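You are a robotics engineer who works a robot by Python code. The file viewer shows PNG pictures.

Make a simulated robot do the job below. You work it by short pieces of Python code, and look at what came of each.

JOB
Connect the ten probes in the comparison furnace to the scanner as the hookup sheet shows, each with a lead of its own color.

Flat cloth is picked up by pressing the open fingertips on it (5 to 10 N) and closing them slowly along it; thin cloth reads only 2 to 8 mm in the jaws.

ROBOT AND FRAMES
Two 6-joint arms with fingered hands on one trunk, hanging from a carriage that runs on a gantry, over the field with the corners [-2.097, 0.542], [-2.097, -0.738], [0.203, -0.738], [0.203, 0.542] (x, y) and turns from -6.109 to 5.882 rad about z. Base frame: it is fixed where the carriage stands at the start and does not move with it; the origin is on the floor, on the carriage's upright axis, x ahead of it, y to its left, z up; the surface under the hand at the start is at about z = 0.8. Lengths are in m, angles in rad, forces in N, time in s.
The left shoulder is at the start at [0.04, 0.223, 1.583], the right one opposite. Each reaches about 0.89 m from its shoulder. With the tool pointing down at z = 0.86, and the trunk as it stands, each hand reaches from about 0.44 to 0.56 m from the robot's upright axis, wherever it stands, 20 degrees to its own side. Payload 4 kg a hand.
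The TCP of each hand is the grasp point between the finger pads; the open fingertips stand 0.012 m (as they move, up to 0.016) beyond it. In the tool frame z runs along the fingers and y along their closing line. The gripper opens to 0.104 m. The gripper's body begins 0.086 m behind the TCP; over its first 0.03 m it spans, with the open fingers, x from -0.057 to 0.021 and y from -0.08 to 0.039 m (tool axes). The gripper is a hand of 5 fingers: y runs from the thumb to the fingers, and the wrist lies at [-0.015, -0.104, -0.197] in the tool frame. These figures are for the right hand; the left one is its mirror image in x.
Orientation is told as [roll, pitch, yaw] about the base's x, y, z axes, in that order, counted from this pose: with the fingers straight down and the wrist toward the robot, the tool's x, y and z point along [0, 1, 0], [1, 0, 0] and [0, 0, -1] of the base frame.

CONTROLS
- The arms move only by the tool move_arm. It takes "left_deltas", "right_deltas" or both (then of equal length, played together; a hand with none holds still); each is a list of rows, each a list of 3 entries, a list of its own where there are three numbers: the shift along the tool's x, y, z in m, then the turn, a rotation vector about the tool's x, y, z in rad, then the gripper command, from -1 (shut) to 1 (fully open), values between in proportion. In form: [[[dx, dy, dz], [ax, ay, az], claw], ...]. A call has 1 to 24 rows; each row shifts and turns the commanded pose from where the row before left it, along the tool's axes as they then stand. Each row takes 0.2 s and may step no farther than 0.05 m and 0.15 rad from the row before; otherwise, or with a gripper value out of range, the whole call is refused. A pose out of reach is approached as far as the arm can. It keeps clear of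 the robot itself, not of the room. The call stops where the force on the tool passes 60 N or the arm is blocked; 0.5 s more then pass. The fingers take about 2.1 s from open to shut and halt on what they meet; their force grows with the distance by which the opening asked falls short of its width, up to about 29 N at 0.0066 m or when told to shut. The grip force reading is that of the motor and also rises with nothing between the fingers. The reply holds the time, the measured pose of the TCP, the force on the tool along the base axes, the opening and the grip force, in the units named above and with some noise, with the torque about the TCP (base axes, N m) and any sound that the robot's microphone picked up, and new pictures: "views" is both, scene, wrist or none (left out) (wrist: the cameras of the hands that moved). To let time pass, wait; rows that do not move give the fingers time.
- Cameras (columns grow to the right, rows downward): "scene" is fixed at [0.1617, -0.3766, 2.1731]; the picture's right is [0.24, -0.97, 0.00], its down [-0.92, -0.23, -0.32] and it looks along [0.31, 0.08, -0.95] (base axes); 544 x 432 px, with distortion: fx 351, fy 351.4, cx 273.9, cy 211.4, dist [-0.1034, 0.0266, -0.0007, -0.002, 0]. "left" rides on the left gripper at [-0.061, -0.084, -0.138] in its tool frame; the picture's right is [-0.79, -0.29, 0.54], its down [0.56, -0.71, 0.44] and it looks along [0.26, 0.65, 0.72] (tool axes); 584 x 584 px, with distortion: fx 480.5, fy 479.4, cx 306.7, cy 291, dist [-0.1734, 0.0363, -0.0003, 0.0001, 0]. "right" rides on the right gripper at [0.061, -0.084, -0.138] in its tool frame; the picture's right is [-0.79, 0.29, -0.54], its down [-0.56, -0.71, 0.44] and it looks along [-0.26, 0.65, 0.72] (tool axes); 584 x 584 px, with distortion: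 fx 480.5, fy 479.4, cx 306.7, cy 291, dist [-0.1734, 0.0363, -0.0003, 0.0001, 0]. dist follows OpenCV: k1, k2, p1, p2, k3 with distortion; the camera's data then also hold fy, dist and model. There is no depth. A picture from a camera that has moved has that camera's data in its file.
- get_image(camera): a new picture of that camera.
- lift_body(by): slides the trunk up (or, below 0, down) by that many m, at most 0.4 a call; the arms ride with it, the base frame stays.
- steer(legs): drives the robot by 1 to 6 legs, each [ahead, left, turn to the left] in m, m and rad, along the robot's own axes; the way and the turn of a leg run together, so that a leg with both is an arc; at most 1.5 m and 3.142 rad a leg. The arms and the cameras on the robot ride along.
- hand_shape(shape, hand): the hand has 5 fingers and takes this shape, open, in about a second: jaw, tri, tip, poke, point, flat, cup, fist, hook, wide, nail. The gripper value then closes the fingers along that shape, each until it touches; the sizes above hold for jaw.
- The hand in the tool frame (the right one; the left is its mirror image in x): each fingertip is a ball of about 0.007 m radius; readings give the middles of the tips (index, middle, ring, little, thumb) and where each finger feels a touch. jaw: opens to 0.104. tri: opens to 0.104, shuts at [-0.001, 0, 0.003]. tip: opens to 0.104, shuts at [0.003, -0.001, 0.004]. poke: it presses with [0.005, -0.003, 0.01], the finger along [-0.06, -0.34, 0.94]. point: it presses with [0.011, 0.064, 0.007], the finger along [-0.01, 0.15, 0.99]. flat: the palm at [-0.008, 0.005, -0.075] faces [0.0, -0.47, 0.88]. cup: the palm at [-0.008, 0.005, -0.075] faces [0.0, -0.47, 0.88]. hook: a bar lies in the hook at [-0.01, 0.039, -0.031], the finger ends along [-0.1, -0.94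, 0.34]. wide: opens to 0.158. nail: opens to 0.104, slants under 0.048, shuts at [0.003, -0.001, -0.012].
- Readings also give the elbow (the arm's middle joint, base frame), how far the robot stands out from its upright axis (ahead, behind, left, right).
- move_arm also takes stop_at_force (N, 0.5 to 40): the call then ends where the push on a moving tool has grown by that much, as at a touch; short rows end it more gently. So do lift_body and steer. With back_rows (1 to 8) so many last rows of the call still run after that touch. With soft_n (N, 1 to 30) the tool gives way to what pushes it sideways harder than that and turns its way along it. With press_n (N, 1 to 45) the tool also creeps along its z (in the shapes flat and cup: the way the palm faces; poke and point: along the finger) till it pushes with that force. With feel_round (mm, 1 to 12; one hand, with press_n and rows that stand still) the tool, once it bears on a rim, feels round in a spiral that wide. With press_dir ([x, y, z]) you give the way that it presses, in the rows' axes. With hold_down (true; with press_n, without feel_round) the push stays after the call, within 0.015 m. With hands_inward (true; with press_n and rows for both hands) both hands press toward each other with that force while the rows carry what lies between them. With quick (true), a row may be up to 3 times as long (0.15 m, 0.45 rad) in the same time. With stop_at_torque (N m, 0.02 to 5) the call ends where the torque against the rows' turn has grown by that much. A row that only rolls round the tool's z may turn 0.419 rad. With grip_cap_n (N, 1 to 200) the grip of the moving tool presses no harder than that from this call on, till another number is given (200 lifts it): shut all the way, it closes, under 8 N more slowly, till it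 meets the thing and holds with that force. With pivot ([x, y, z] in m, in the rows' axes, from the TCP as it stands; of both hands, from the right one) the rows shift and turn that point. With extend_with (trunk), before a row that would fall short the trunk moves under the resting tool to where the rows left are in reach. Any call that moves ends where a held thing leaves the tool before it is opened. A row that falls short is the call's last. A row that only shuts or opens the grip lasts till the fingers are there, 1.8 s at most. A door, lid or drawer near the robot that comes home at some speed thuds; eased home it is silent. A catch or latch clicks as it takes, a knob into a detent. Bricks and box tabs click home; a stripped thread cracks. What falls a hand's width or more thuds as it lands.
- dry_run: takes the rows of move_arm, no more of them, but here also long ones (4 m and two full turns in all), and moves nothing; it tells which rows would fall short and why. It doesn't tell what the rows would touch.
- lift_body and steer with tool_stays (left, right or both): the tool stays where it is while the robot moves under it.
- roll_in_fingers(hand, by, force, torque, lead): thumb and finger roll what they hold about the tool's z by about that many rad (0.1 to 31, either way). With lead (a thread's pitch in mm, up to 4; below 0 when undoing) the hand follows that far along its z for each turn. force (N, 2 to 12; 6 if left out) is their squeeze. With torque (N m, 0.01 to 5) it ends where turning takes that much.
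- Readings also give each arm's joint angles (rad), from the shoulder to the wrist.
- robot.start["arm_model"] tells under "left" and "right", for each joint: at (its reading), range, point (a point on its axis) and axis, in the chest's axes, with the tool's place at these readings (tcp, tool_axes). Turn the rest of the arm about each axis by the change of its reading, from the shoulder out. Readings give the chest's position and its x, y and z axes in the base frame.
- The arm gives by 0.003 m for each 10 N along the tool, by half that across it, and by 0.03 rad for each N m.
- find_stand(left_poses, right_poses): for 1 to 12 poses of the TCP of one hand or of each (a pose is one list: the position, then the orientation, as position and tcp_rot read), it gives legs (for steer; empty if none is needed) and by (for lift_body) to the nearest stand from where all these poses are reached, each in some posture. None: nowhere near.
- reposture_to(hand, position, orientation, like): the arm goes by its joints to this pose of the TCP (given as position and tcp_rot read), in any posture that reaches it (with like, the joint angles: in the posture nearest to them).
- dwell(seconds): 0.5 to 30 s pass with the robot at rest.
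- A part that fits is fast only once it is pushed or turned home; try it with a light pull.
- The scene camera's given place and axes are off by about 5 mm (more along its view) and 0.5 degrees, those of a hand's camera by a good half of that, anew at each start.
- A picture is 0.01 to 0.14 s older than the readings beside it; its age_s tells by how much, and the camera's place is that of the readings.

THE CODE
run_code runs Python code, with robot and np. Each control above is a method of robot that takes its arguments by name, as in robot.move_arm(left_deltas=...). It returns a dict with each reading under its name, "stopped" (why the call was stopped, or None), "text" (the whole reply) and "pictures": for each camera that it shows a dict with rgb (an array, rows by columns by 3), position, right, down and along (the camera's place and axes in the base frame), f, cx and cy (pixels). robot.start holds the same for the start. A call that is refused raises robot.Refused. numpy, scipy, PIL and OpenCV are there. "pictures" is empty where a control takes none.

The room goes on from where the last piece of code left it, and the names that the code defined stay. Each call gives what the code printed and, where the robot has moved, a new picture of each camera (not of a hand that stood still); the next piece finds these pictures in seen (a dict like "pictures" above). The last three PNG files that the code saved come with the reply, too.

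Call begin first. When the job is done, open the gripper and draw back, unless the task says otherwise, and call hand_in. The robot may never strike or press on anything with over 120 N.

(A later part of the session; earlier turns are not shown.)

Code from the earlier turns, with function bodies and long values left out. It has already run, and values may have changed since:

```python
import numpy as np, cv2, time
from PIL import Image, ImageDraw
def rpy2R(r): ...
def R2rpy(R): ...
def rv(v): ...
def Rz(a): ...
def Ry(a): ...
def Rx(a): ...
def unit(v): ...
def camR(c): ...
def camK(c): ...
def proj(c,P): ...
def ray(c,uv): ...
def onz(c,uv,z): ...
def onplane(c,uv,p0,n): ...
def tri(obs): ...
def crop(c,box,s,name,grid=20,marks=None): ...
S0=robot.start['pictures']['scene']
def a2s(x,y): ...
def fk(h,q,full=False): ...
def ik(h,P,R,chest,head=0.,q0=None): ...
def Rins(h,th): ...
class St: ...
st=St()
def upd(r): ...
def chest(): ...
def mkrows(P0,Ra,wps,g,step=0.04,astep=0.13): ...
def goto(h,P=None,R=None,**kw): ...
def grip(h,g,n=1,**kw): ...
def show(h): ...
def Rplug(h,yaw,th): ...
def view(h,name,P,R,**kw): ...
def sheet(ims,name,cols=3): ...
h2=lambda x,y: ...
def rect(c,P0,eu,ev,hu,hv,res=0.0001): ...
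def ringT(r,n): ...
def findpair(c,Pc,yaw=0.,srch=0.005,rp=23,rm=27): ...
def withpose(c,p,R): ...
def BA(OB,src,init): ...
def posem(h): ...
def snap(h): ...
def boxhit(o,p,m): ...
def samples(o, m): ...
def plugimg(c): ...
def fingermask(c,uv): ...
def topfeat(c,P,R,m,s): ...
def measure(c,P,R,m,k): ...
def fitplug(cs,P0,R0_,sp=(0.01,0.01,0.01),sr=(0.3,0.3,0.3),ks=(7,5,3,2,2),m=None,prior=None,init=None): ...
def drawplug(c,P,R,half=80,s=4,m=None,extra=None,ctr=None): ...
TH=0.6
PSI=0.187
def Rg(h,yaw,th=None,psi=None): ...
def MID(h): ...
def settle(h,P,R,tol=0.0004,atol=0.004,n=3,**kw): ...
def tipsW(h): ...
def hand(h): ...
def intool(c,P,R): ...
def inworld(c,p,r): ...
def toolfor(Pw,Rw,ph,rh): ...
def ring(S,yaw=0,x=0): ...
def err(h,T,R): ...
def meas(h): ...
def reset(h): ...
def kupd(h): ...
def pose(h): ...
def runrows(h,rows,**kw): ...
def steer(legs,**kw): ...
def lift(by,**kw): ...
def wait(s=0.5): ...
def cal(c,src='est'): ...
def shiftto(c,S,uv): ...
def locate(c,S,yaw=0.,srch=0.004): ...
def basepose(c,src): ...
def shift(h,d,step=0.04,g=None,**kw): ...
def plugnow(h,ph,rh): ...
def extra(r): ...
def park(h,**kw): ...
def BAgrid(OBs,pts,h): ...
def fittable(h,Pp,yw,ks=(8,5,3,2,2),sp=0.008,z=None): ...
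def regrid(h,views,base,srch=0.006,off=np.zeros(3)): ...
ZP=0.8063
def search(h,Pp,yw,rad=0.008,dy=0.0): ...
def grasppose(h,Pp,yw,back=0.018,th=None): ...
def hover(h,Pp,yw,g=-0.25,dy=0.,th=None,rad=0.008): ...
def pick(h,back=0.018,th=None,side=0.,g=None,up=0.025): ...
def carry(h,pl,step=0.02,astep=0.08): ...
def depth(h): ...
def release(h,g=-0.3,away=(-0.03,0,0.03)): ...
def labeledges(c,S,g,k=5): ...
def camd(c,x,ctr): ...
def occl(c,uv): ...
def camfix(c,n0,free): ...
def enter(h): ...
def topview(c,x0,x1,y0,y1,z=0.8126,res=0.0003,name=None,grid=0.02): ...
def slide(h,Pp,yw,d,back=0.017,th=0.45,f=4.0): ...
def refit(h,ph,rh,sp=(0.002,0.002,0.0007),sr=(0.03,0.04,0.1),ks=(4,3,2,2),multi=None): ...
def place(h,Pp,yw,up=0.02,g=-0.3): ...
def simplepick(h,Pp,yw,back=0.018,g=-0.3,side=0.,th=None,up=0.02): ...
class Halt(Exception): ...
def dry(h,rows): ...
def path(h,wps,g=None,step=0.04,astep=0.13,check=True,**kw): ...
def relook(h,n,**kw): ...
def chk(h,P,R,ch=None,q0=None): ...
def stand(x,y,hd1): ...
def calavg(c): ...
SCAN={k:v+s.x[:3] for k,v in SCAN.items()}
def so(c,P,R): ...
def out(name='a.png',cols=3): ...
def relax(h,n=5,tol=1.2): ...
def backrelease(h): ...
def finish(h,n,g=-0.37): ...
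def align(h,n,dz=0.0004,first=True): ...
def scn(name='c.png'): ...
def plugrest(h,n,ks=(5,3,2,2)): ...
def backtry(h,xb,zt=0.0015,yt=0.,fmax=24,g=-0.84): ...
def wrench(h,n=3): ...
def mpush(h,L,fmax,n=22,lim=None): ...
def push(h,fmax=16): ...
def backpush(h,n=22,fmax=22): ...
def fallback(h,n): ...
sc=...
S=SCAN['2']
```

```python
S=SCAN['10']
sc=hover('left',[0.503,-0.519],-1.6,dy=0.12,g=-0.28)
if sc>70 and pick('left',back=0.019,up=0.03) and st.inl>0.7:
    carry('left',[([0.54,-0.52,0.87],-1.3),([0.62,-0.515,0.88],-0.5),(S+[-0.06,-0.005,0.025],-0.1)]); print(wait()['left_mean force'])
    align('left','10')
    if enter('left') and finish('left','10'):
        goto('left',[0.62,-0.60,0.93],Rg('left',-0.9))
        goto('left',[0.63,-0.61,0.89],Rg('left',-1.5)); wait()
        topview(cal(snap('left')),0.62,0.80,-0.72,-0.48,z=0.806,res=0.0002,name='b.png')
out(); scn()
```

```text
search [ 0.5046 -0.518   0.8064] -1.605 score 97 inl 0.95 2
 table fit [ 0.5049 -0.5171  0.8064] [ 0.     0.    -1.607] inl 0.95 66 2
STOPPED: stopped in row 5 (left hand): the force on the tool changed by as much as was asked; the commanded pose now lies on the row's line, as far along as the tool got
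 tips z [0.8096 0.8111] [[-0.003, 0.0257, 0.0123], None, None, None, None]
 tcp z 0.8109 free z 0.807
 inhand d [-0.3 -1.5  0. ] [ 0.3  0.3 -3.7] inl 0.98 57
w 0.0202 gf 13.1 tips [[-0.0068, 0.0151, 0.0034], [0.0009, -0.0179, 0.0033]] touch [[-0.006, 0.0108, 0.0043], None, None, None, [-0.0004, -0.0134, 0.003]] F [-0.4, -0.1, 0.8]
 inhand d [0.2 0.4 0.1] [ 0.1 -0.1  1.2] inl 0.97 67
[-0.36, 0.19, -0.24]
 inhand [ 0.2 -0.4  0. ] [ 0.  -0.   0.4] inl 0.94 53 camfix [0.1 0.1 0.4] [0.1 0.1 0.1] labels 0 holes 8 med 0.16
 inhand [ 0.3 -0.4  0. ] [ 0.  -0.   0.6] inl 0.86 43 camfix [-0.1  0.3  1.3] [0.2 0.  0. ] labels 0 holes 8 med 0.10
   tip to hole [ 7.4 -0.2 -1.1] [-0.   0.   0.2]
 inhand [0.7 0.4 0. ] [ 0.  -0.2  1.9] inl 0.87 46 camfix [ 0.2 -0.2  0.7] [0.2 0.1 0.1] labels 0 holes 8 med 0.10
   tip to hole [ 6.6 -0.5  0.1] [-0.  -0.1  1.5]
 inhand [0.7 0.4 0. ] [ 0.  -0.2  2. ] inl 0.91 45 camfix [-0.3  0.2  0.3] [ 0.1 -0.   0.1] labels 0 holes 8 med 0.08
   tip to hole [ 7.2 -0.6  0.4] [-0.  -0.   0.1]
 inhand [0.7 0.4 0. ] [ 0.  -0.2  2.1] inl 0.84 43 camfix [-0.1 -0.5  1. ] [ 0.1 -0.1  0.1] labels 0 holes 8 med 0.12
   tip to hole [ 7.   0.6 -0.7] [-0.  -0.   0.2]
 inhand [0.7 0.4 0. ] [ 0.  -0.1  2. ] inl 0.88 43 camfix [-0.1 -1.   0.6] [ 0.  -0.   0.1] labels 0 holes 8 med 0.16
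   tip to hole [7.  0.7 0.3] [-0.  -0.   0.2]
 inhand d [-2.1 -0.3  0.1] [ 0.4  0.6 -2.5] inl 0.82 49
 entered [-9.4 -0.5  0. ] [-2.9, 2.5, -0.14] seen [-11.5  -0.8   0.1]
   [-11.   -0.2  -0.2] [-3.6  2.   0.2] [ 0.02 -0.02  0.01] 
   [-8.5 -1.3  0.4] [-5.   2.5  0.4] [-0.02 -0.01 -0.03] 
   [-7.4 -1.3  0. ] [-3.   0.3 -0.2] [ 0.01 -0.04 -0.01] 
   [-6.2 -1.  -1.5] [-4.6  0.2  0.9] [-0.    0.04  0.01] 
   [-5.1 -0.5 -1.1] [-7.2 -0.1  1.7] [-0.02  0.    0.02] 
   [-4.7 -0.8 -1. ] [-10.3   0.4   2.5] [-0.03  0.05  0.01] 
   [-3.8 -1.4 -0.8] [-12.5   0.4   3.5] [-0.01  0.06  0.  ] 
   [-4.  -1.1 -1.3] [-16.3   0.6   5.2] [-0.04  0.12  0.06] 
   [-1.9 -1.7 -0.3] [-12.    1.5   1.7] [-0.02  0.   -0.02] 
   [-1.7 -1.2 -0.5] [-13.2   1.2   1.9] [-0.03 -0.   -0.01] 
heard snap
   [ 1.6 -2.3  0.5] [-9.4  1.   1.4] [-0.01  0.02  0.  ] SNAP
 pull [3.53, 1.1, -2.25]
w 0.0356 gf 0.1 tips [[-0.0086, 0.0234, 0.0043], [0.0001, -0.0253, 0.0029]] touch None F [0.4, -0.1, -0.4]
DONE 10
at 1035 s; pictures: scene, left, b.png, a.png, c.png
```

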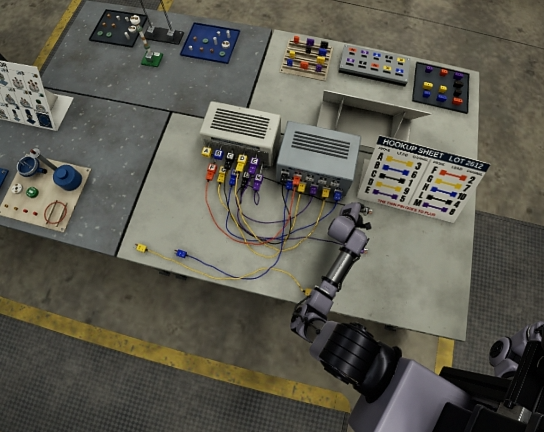

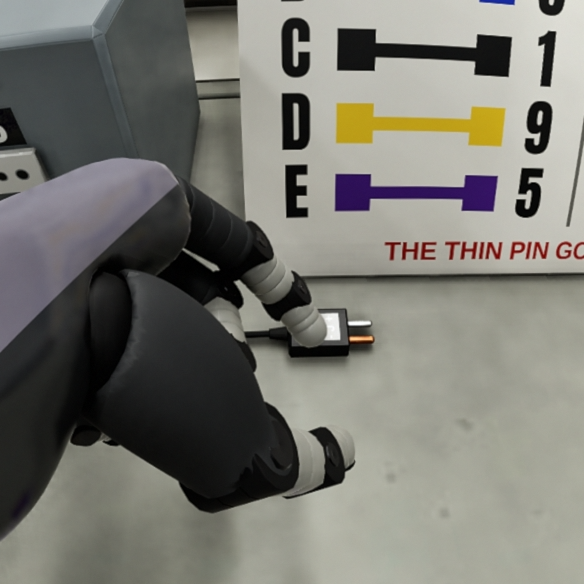

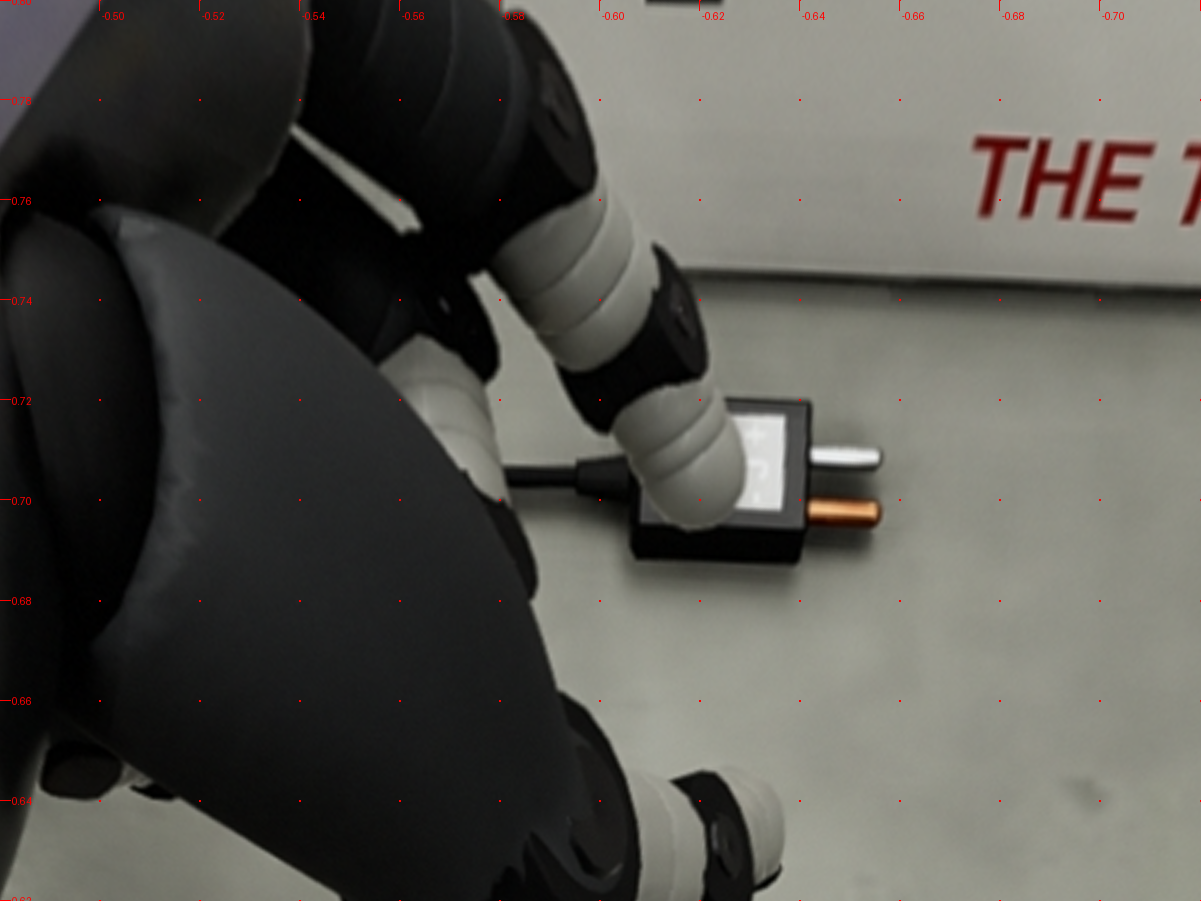

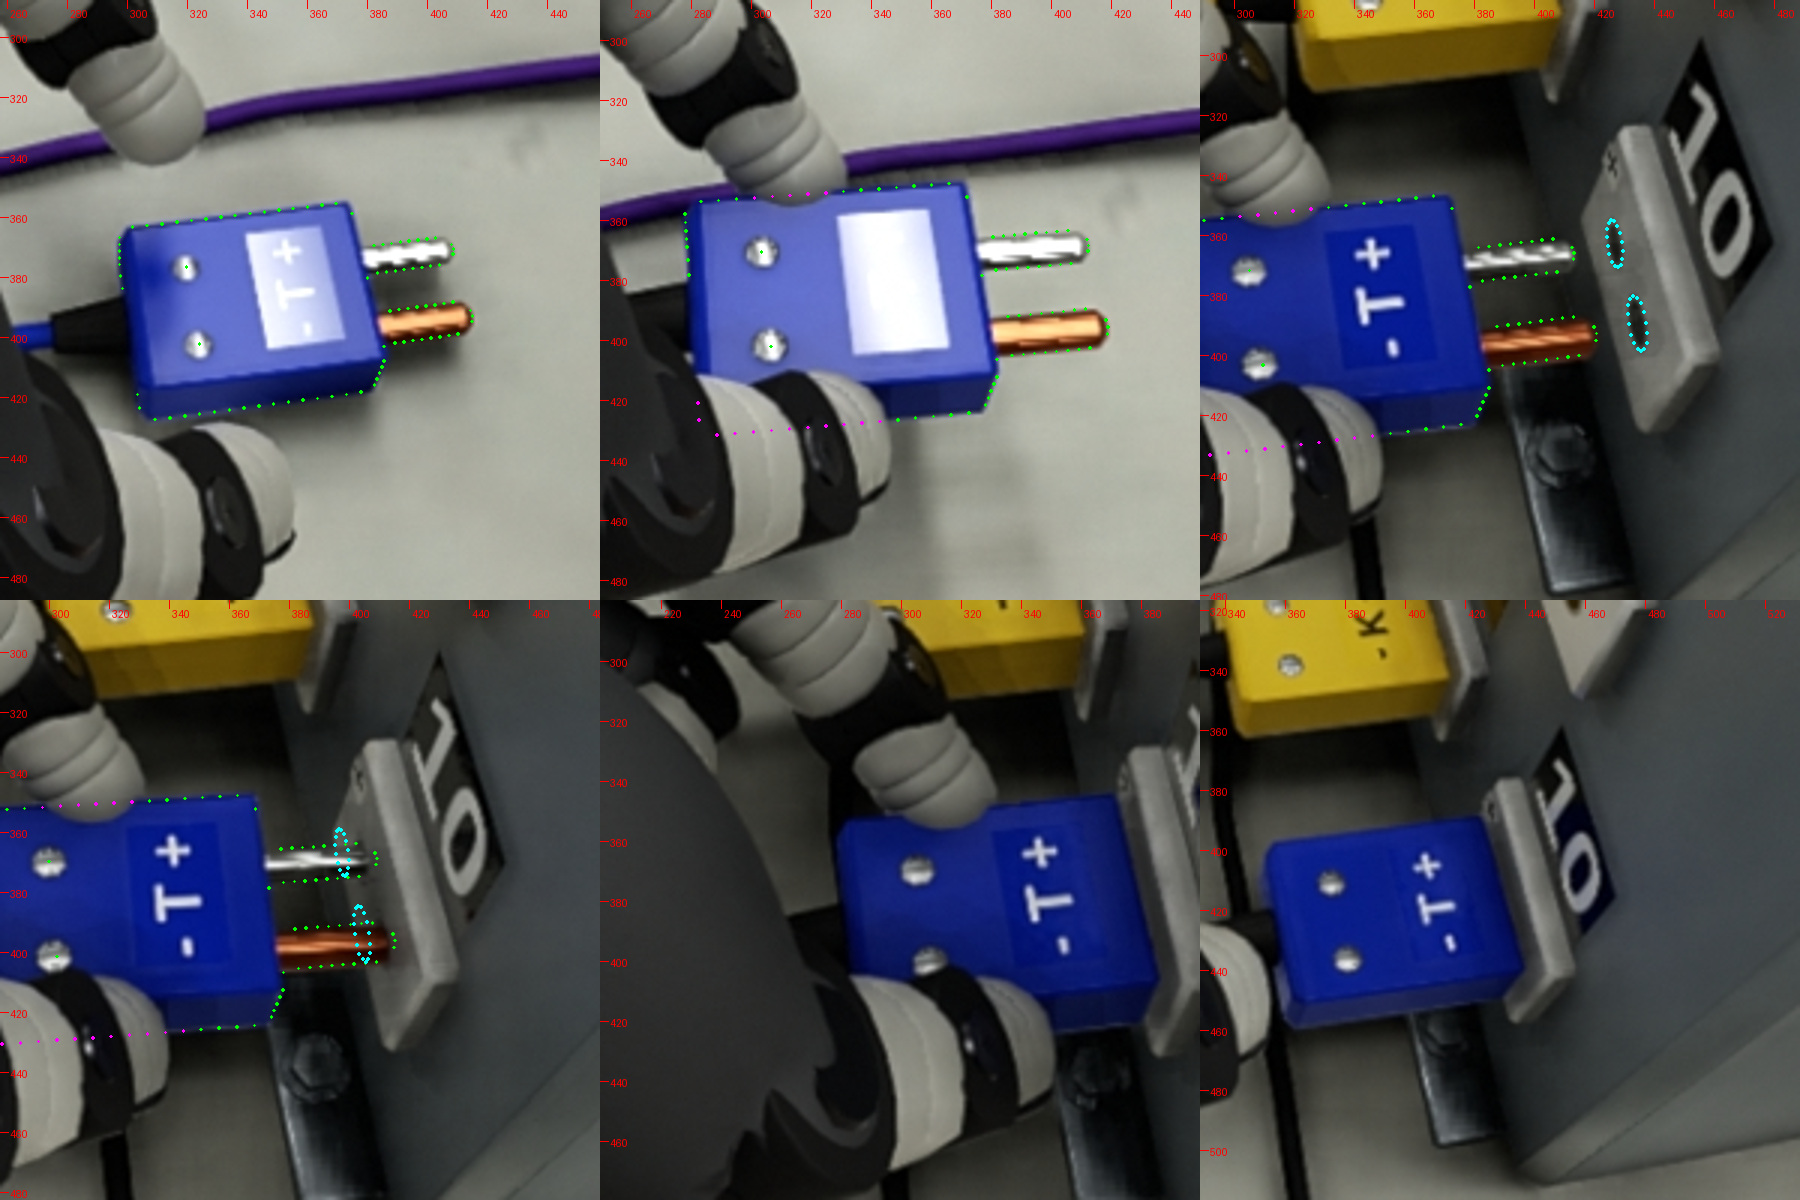

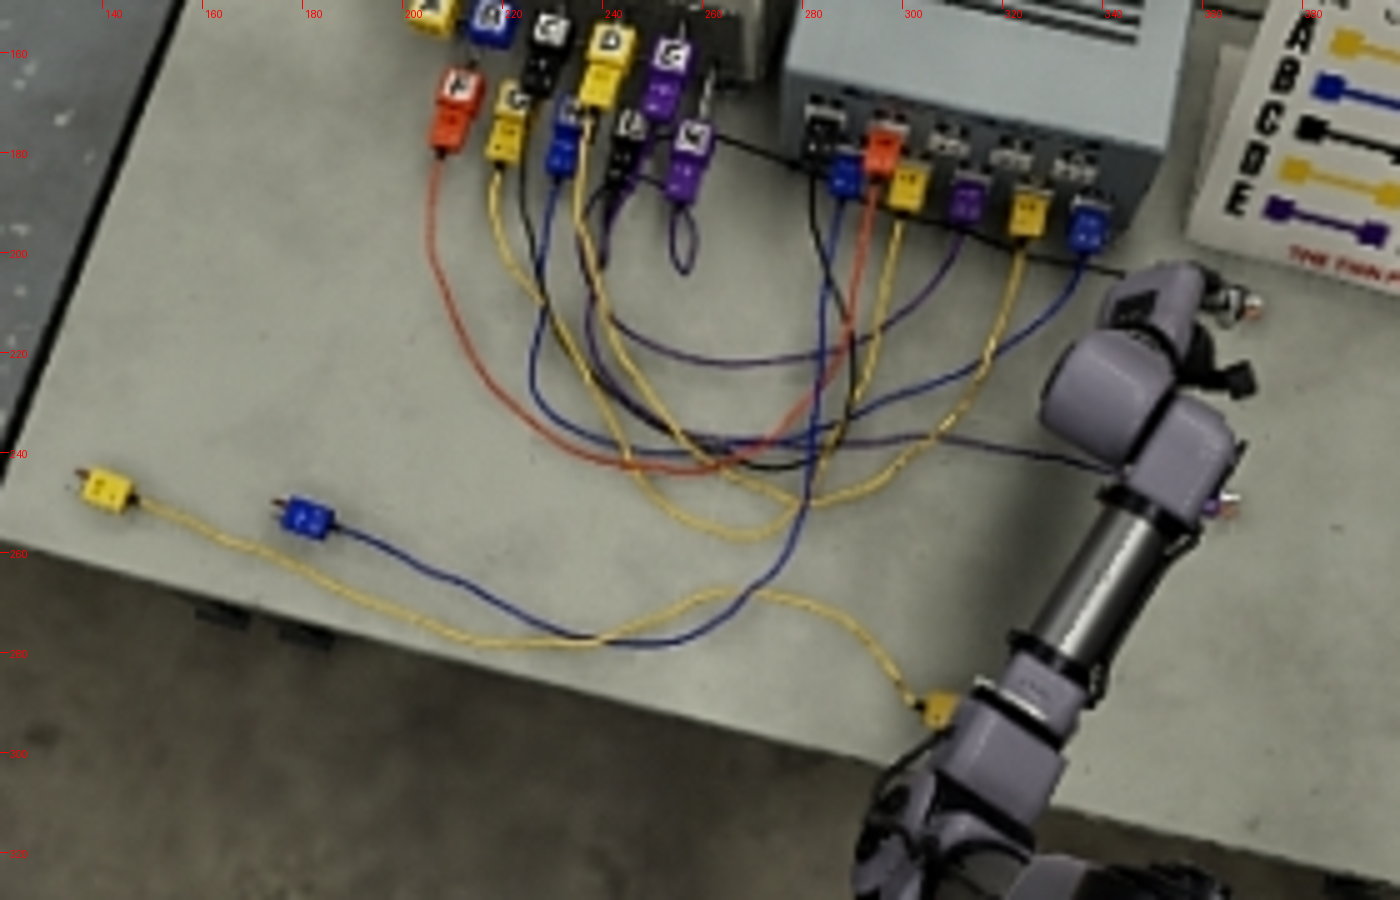

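```python
c=cal(snap('left'))
print('C',tri([(S0,a2s(1018,226)),(c,(295,48))]))
print('E',tri([(S0,a2s(990,281)),(c,(296,191))]))
print('scanner top corner',tri([(S0,a2s(932,238)),(c,(92,38))]))
print('sheet bottom',onz(c,(310,274),0.80),onz(c,(560,277),0.80))
c,Pp,yw,sc=search('left',[0.703,-0.642],-1.58)
for th in (0.0,0.1):
    T,R=grasppose('left',Pp,yw,0.017,th); print(chk('left',T,R))
    print(np.array([T+R@np.array(p) for p in [(0.058,0.045,-0.06),(0.058,0.039,-0.116),(-0.024,0.05,-0.04),(-0.01,0.04,-0.015)]]))
```

```text
C (array([ 0.811 , -0.6192,  0.9254]), [0.8, 5.5])
E (array([ 0.7842, -0.617 ,  0.8446]), [0.4, 2.6])
scanner top corner (array([ 0.7569, -0.5327,  0.9627]), [1.1, 10.1])
sheet bottom [ 0.7523 -0.6229  0.8   ] [ 0.7407 -0.7962  0.8   ]
 search [ 0.7036 -0.6542  0.8063] -1.55 score 31 inl 0.75 1
(0.0, 0.38, array([ 0.4 , -0.02,  0.  ,  0.9 , -0.48, -0.78,  0.79]))
[[ 0.7351 -0.5672  0.8729]
 [ 0.7293 -0.5685  0.9289]
 [ 0.757  -0.6464  0.8529]
 [ 0.7443 -0.6348  0.8279]]
(0.0, 0.41, array([ 0.37,  0.01,  0.  ,  0.96, -0.33, -0.76,  0.74]))
[[ 0.735  -0.5612  0.8657]
 [ 0.729  -0.5569  0.9215]
 [ 0.7569 -0.642   0.8537]
 [ 0.7442 -0.6329  0.8277]]
at 1035 s; pictures: none, as the robot has not moved
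```

```python
import inspect
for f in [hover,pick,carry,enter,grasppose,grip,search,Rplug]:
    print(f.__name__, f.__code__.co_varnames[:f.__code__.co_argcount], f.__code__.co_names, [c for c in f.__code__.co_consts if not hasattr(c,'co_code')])
print(pose('left'), chest(), TH, PSI)
c=snap('left'); Image.fromarray(c['rgb']).save('a.png')
topview(c,0.60,0.80,-0.74,-0.52,name='b.png',res=0.00025)
scn()
```

```text
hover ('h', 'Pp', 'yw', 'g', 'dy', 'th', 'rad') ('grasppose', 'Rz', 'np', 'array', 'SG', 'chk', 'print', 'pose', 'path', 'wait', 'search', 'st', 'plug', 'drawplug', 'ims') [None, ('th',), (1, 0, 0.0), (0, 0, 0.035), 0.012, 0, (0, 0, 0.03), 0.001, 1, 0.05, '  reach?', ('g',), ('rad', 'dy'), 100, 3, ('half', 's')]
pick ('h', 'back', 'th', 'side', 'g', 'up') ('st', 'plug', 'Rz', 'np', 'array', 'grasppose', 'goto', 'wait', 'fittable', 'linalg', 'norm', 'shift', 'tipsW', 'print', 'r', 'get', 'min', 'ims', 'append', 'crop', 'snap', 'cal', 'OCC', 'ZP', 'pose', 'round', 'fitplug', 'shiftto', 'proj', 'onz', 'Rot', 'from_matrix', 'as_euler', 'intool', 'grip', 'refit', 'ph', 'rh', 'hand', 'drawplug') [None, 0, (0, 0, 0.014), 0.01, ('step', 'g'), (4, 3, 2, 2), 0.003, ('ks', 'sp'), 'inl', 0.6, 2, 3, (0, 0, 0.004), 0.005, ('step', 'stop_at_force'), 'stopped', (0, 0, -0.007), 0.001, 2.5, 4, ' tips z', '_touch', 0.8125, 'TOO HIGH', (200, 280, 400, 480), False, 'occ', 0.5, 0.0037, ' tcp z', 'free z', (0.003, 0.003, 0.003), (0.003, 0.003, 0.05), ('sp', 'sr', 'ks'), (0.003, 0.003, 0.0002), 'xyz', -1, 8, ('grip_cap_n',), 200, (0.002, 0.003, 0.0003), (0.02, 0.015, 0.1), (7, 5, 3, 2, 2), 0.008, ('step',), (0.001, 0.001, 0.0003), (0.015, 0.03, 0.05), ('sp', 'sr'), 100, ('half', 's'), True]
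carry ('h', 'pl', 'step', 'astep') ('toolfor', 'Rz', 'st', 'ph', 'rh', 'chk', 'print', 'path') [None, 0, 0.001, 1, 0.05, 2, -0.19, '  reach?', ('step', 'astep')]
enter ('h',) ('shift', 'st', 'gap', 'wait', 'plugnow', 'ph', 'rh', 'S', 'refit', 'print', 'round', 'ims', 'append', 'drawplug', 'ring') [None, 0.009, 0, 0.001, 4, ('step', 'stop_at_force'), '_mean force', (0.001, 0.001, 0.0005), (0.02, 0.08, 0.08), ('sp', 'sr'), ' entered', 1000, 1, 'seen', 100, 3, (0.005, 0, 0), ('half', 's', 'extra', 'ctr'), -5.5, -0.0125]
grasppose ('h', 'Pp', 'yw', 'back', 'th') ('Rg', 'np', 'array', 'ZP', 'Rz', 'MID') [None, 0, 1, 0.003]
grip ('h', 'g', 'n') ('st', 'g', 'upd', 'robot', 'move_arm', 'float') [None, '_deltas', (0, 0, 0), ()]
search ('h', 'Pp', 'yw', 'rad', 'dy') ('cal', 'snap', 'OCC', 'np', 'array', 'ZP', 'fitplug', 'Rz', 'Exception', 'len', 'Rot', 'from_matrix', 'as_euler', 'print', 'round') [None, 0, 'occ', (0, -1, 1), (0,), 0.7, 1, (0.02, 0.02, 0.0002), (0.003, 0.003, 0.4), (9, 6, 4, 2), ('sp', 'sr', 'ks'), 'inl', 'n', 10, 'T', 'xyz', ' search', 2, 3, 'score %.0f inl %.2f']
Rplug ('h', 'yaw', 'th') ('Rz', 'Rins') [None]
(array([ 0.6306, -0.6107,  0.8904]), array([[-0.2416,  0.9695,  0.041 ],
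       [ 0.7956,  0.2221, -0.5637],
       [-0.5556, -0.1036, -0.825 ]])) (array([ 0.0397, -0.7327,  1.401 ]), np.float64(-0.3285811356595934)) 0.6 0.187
at 1035 s; pictures: a.png, b.png, c.png
```

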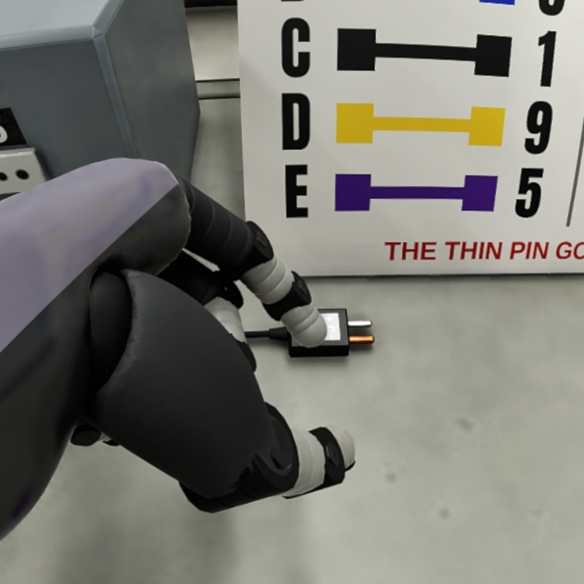

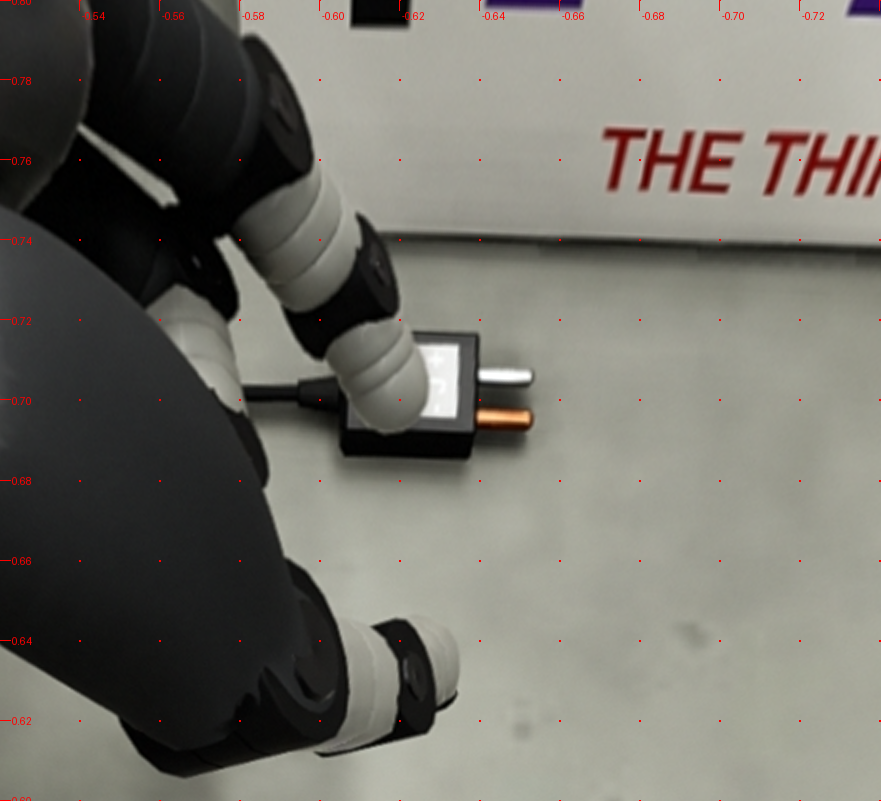

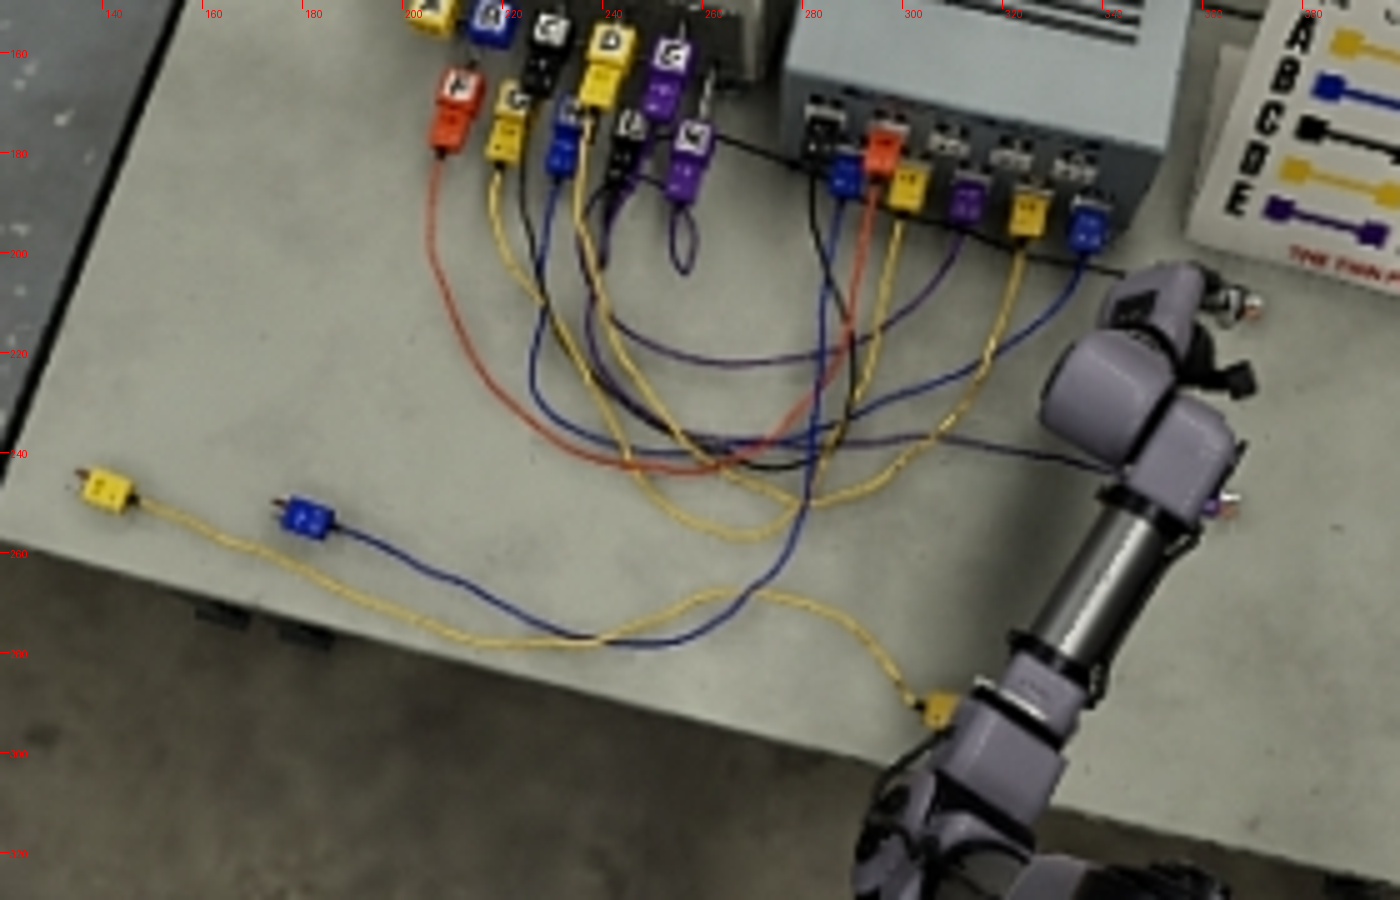

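```python
h='left'
Pp=np.array([0.7045,-0.640]); yw=-1.58
T0,R=grasppose(h,Pp,yw,0.017,0.05); print(T0)
goto(h,[0.65,-0.63,0.90],R,g=-0.3)
goto(h,T0+[0,0,0.05],R,step=0.015); wait()
print(tipsW(h).round(4))
c=snap(h); Image.fromarray(c['rgb']).save('a.png')
topview(cal(c),0.66,0.76,-0.68,-0.56,name='b.png',res=0.00015,grid=0.01)
```

```text
[ 0.7047 -0.6189  0.8127]
[[ 0.7308 -0.6214  0.8578]
 [ 0.6991 -0.606   0.9089]
 [ 0.692  -0.5909  0.9156]
 [ 0.6873 -0.5752  0.9218]
 [ 0.6797 -0.6224  0.8591]]
at 1039 s; pictures: scene, left, a.png, b.png
```

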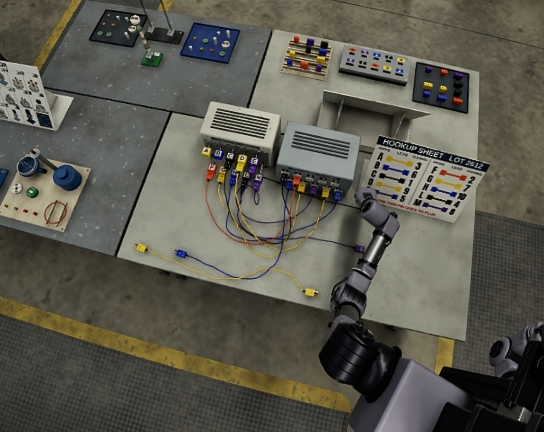

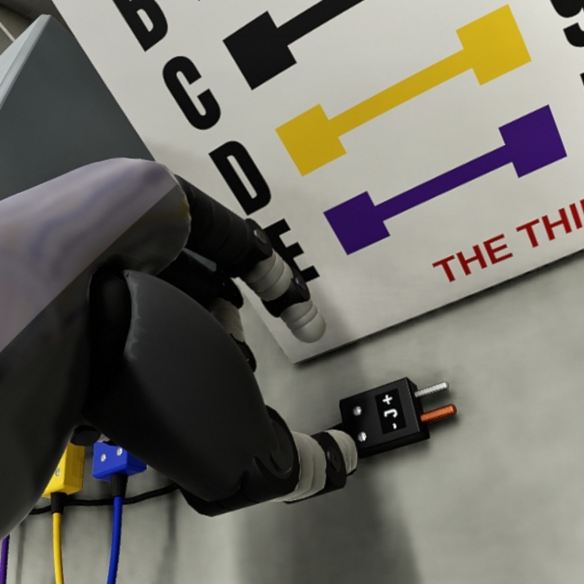

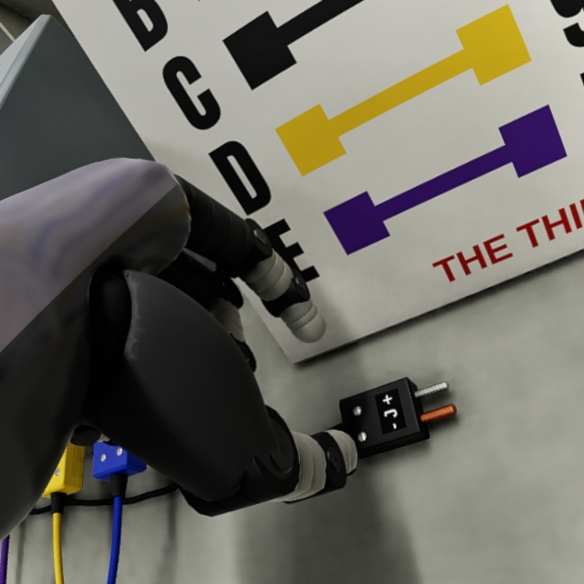

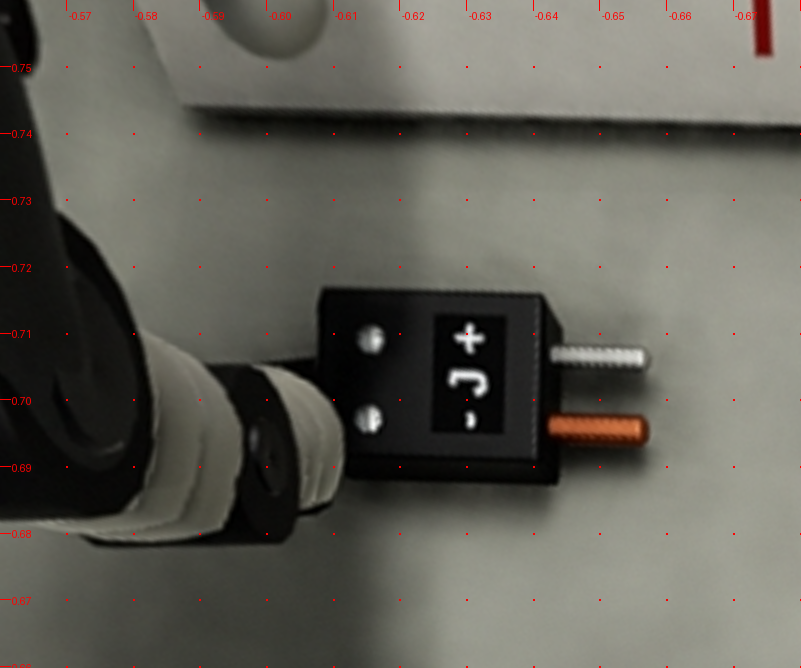

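```python
Pp=np.array([0.7035,-0.641]); yw=-1.59
simplepick(h,Pp,yw,back=0.017,g=-0.34,th=0.05,up=0.015)
show(h) if False else None
print(st.r['text'][:1500])
out(); scn()
```

```text
STOPPED: stopped in row 12 (left hand): the force on the tool changed by as much as was asked; the commanded pose now lies on the row's line, as far along as the tool got
[0.8084 0.8091] [[-0.0033, 0.0249, 0.0116], None, None, None, None]
w 0.0181 gf 28.7 tips [[-0.0074, 0.0159, 0.0038], [0.0017, -0.0165, 0.0018]] touch [[-0.0053, 0.0127, 0.0043], None, None, None, [0.0009, -0.0121, 0.0016]] F [-0.7, 0.7, -0.4]
time: 1047.1
left_position: [0.7048, -0.6214, 0.8277]
left_tcp_rot: [-0.05, 0.006, 0.17]
left_ft_force: [-0.7, 0.7, -0.4]
left_ft_torque: [-0.02, -0.01, 0.01]
left_grip_width: 0.0181
left_grip_force: 28.7
left_shape: tip
left_fingertips: [[-0.0074, 0.0159, 0.0038], [0.0102, -0.0019, -0.0593], [0.0274, -0.0037, -0.0652], [0.0431, -0.0065, -0.0716], [0.0017, -0.0165, 0.0018]]
left_touch: [[-0.0053, 0.0127, 0.0043], -, -, -, [0.0009, -0.0121, 0.0016]]
left_joint angles: [0.354, 0.023, 0.0, 1.033, -0.318, -0.819, 0.663]
left_elbow: [0.293, -0.5743, 1.0885]
right_position: [0.5382, -1.1987, 1.3725]
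right_tcp_rot: [0.001, -0.794, -0.329]
right_ft_force: [-0.3, -0.6, 0.0]
right_ft_torque: [0.01, 0.0, 0.0]
right_grip_width: 0.0347
right_grip_force: 0.0
right_shape: tip
right_fingertips: [[0.0083, 0.0229, 0.0047], [-0.0103, -0.0039, -0.0471], [-0.0255, -0.0072, -0.0559], [-0.0422, -0.0103, -0.0621], [-0.0002, -0.0243, 0.0031]]
right_joint angles: [0.677, 0.04, 0.0, 2.136, 0.03, -1.375, 0.023]
right_elbow: [0.2266, -1.0475, 1.1532]
left joints allow a turn about the tool's z of: [1.396, -1.047]
trunk travel left (down, up): [-0.574, 0.226]
robot x, y, heading: [0.0389, -0.7359, -0.331]
stands out: [0.649, 0.094, 0.391, 0.341]
chest position: [0.0397, -0.7327, 1.401]
chest axes: [[0.9465, -0.3227, 0.0], [0.3227, 0.9465, 0.0], [0.0, 0.0, 1.0]]
at 1047 s; pictures: scene, left, a.png, c.png
```

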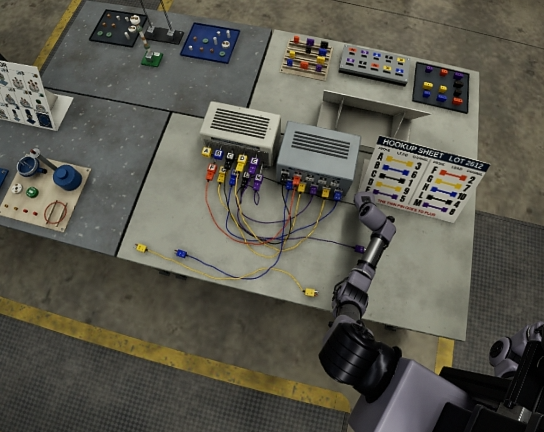

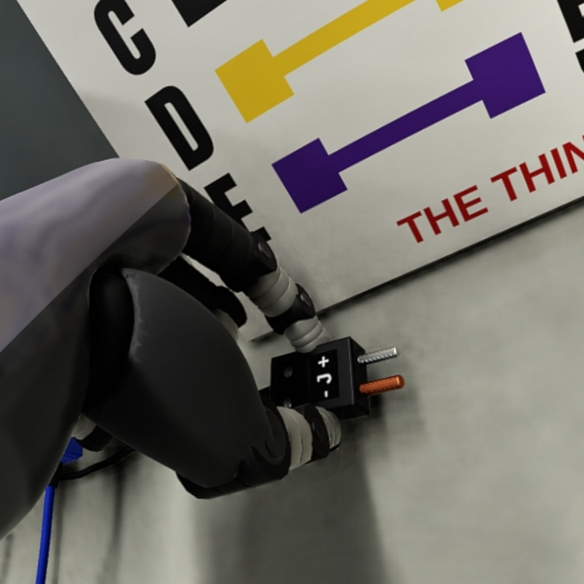

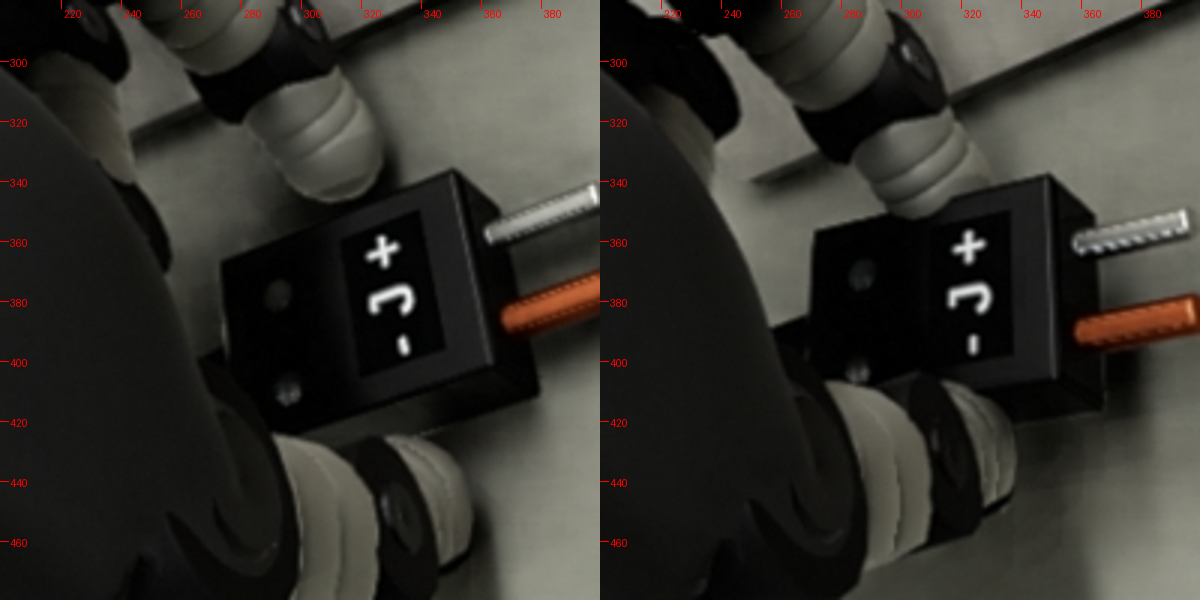

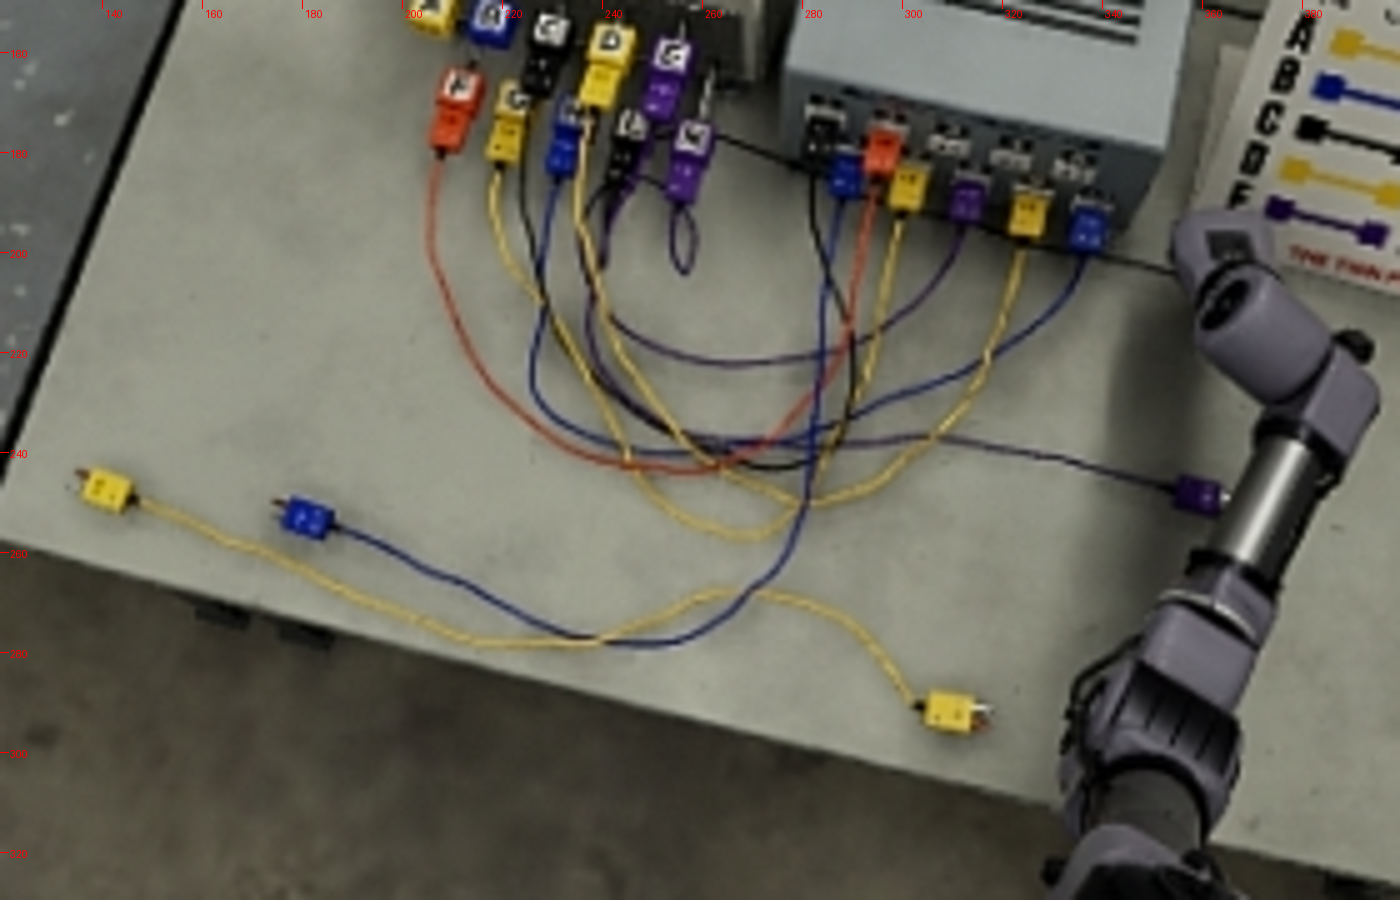

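```python
for p in [(0.67,-0.655),(0.64,-0.68),(0.62,-0.72)]:
    carry(h,[([p[0],p[1],ZP+0.016],-1.59)],step=0.01); wait()
    print(p, st.r['left_ft_force'], st.r['left_grip_width'])
    if np.linalg.norm(st.r['left_ft_force'])>4: break
c=snap(h); topview(cal(c),0.57,0.67,-0.76,-0.64,z=0.8126+0.016,name='b.png',res=0.00015,grid=0.01); scn()
```

```text
(0.67, -0.655) [-0.4, 1.2, 0.2] 0.0188
(0.64, -0.68) [0.2, 0.3, -1.0] 0.0184
(0.62, -0.72) [0.4, 0.7, -1.3] 0.0182
at 1052 s; pictures: scene, left, b.png, c.png
```

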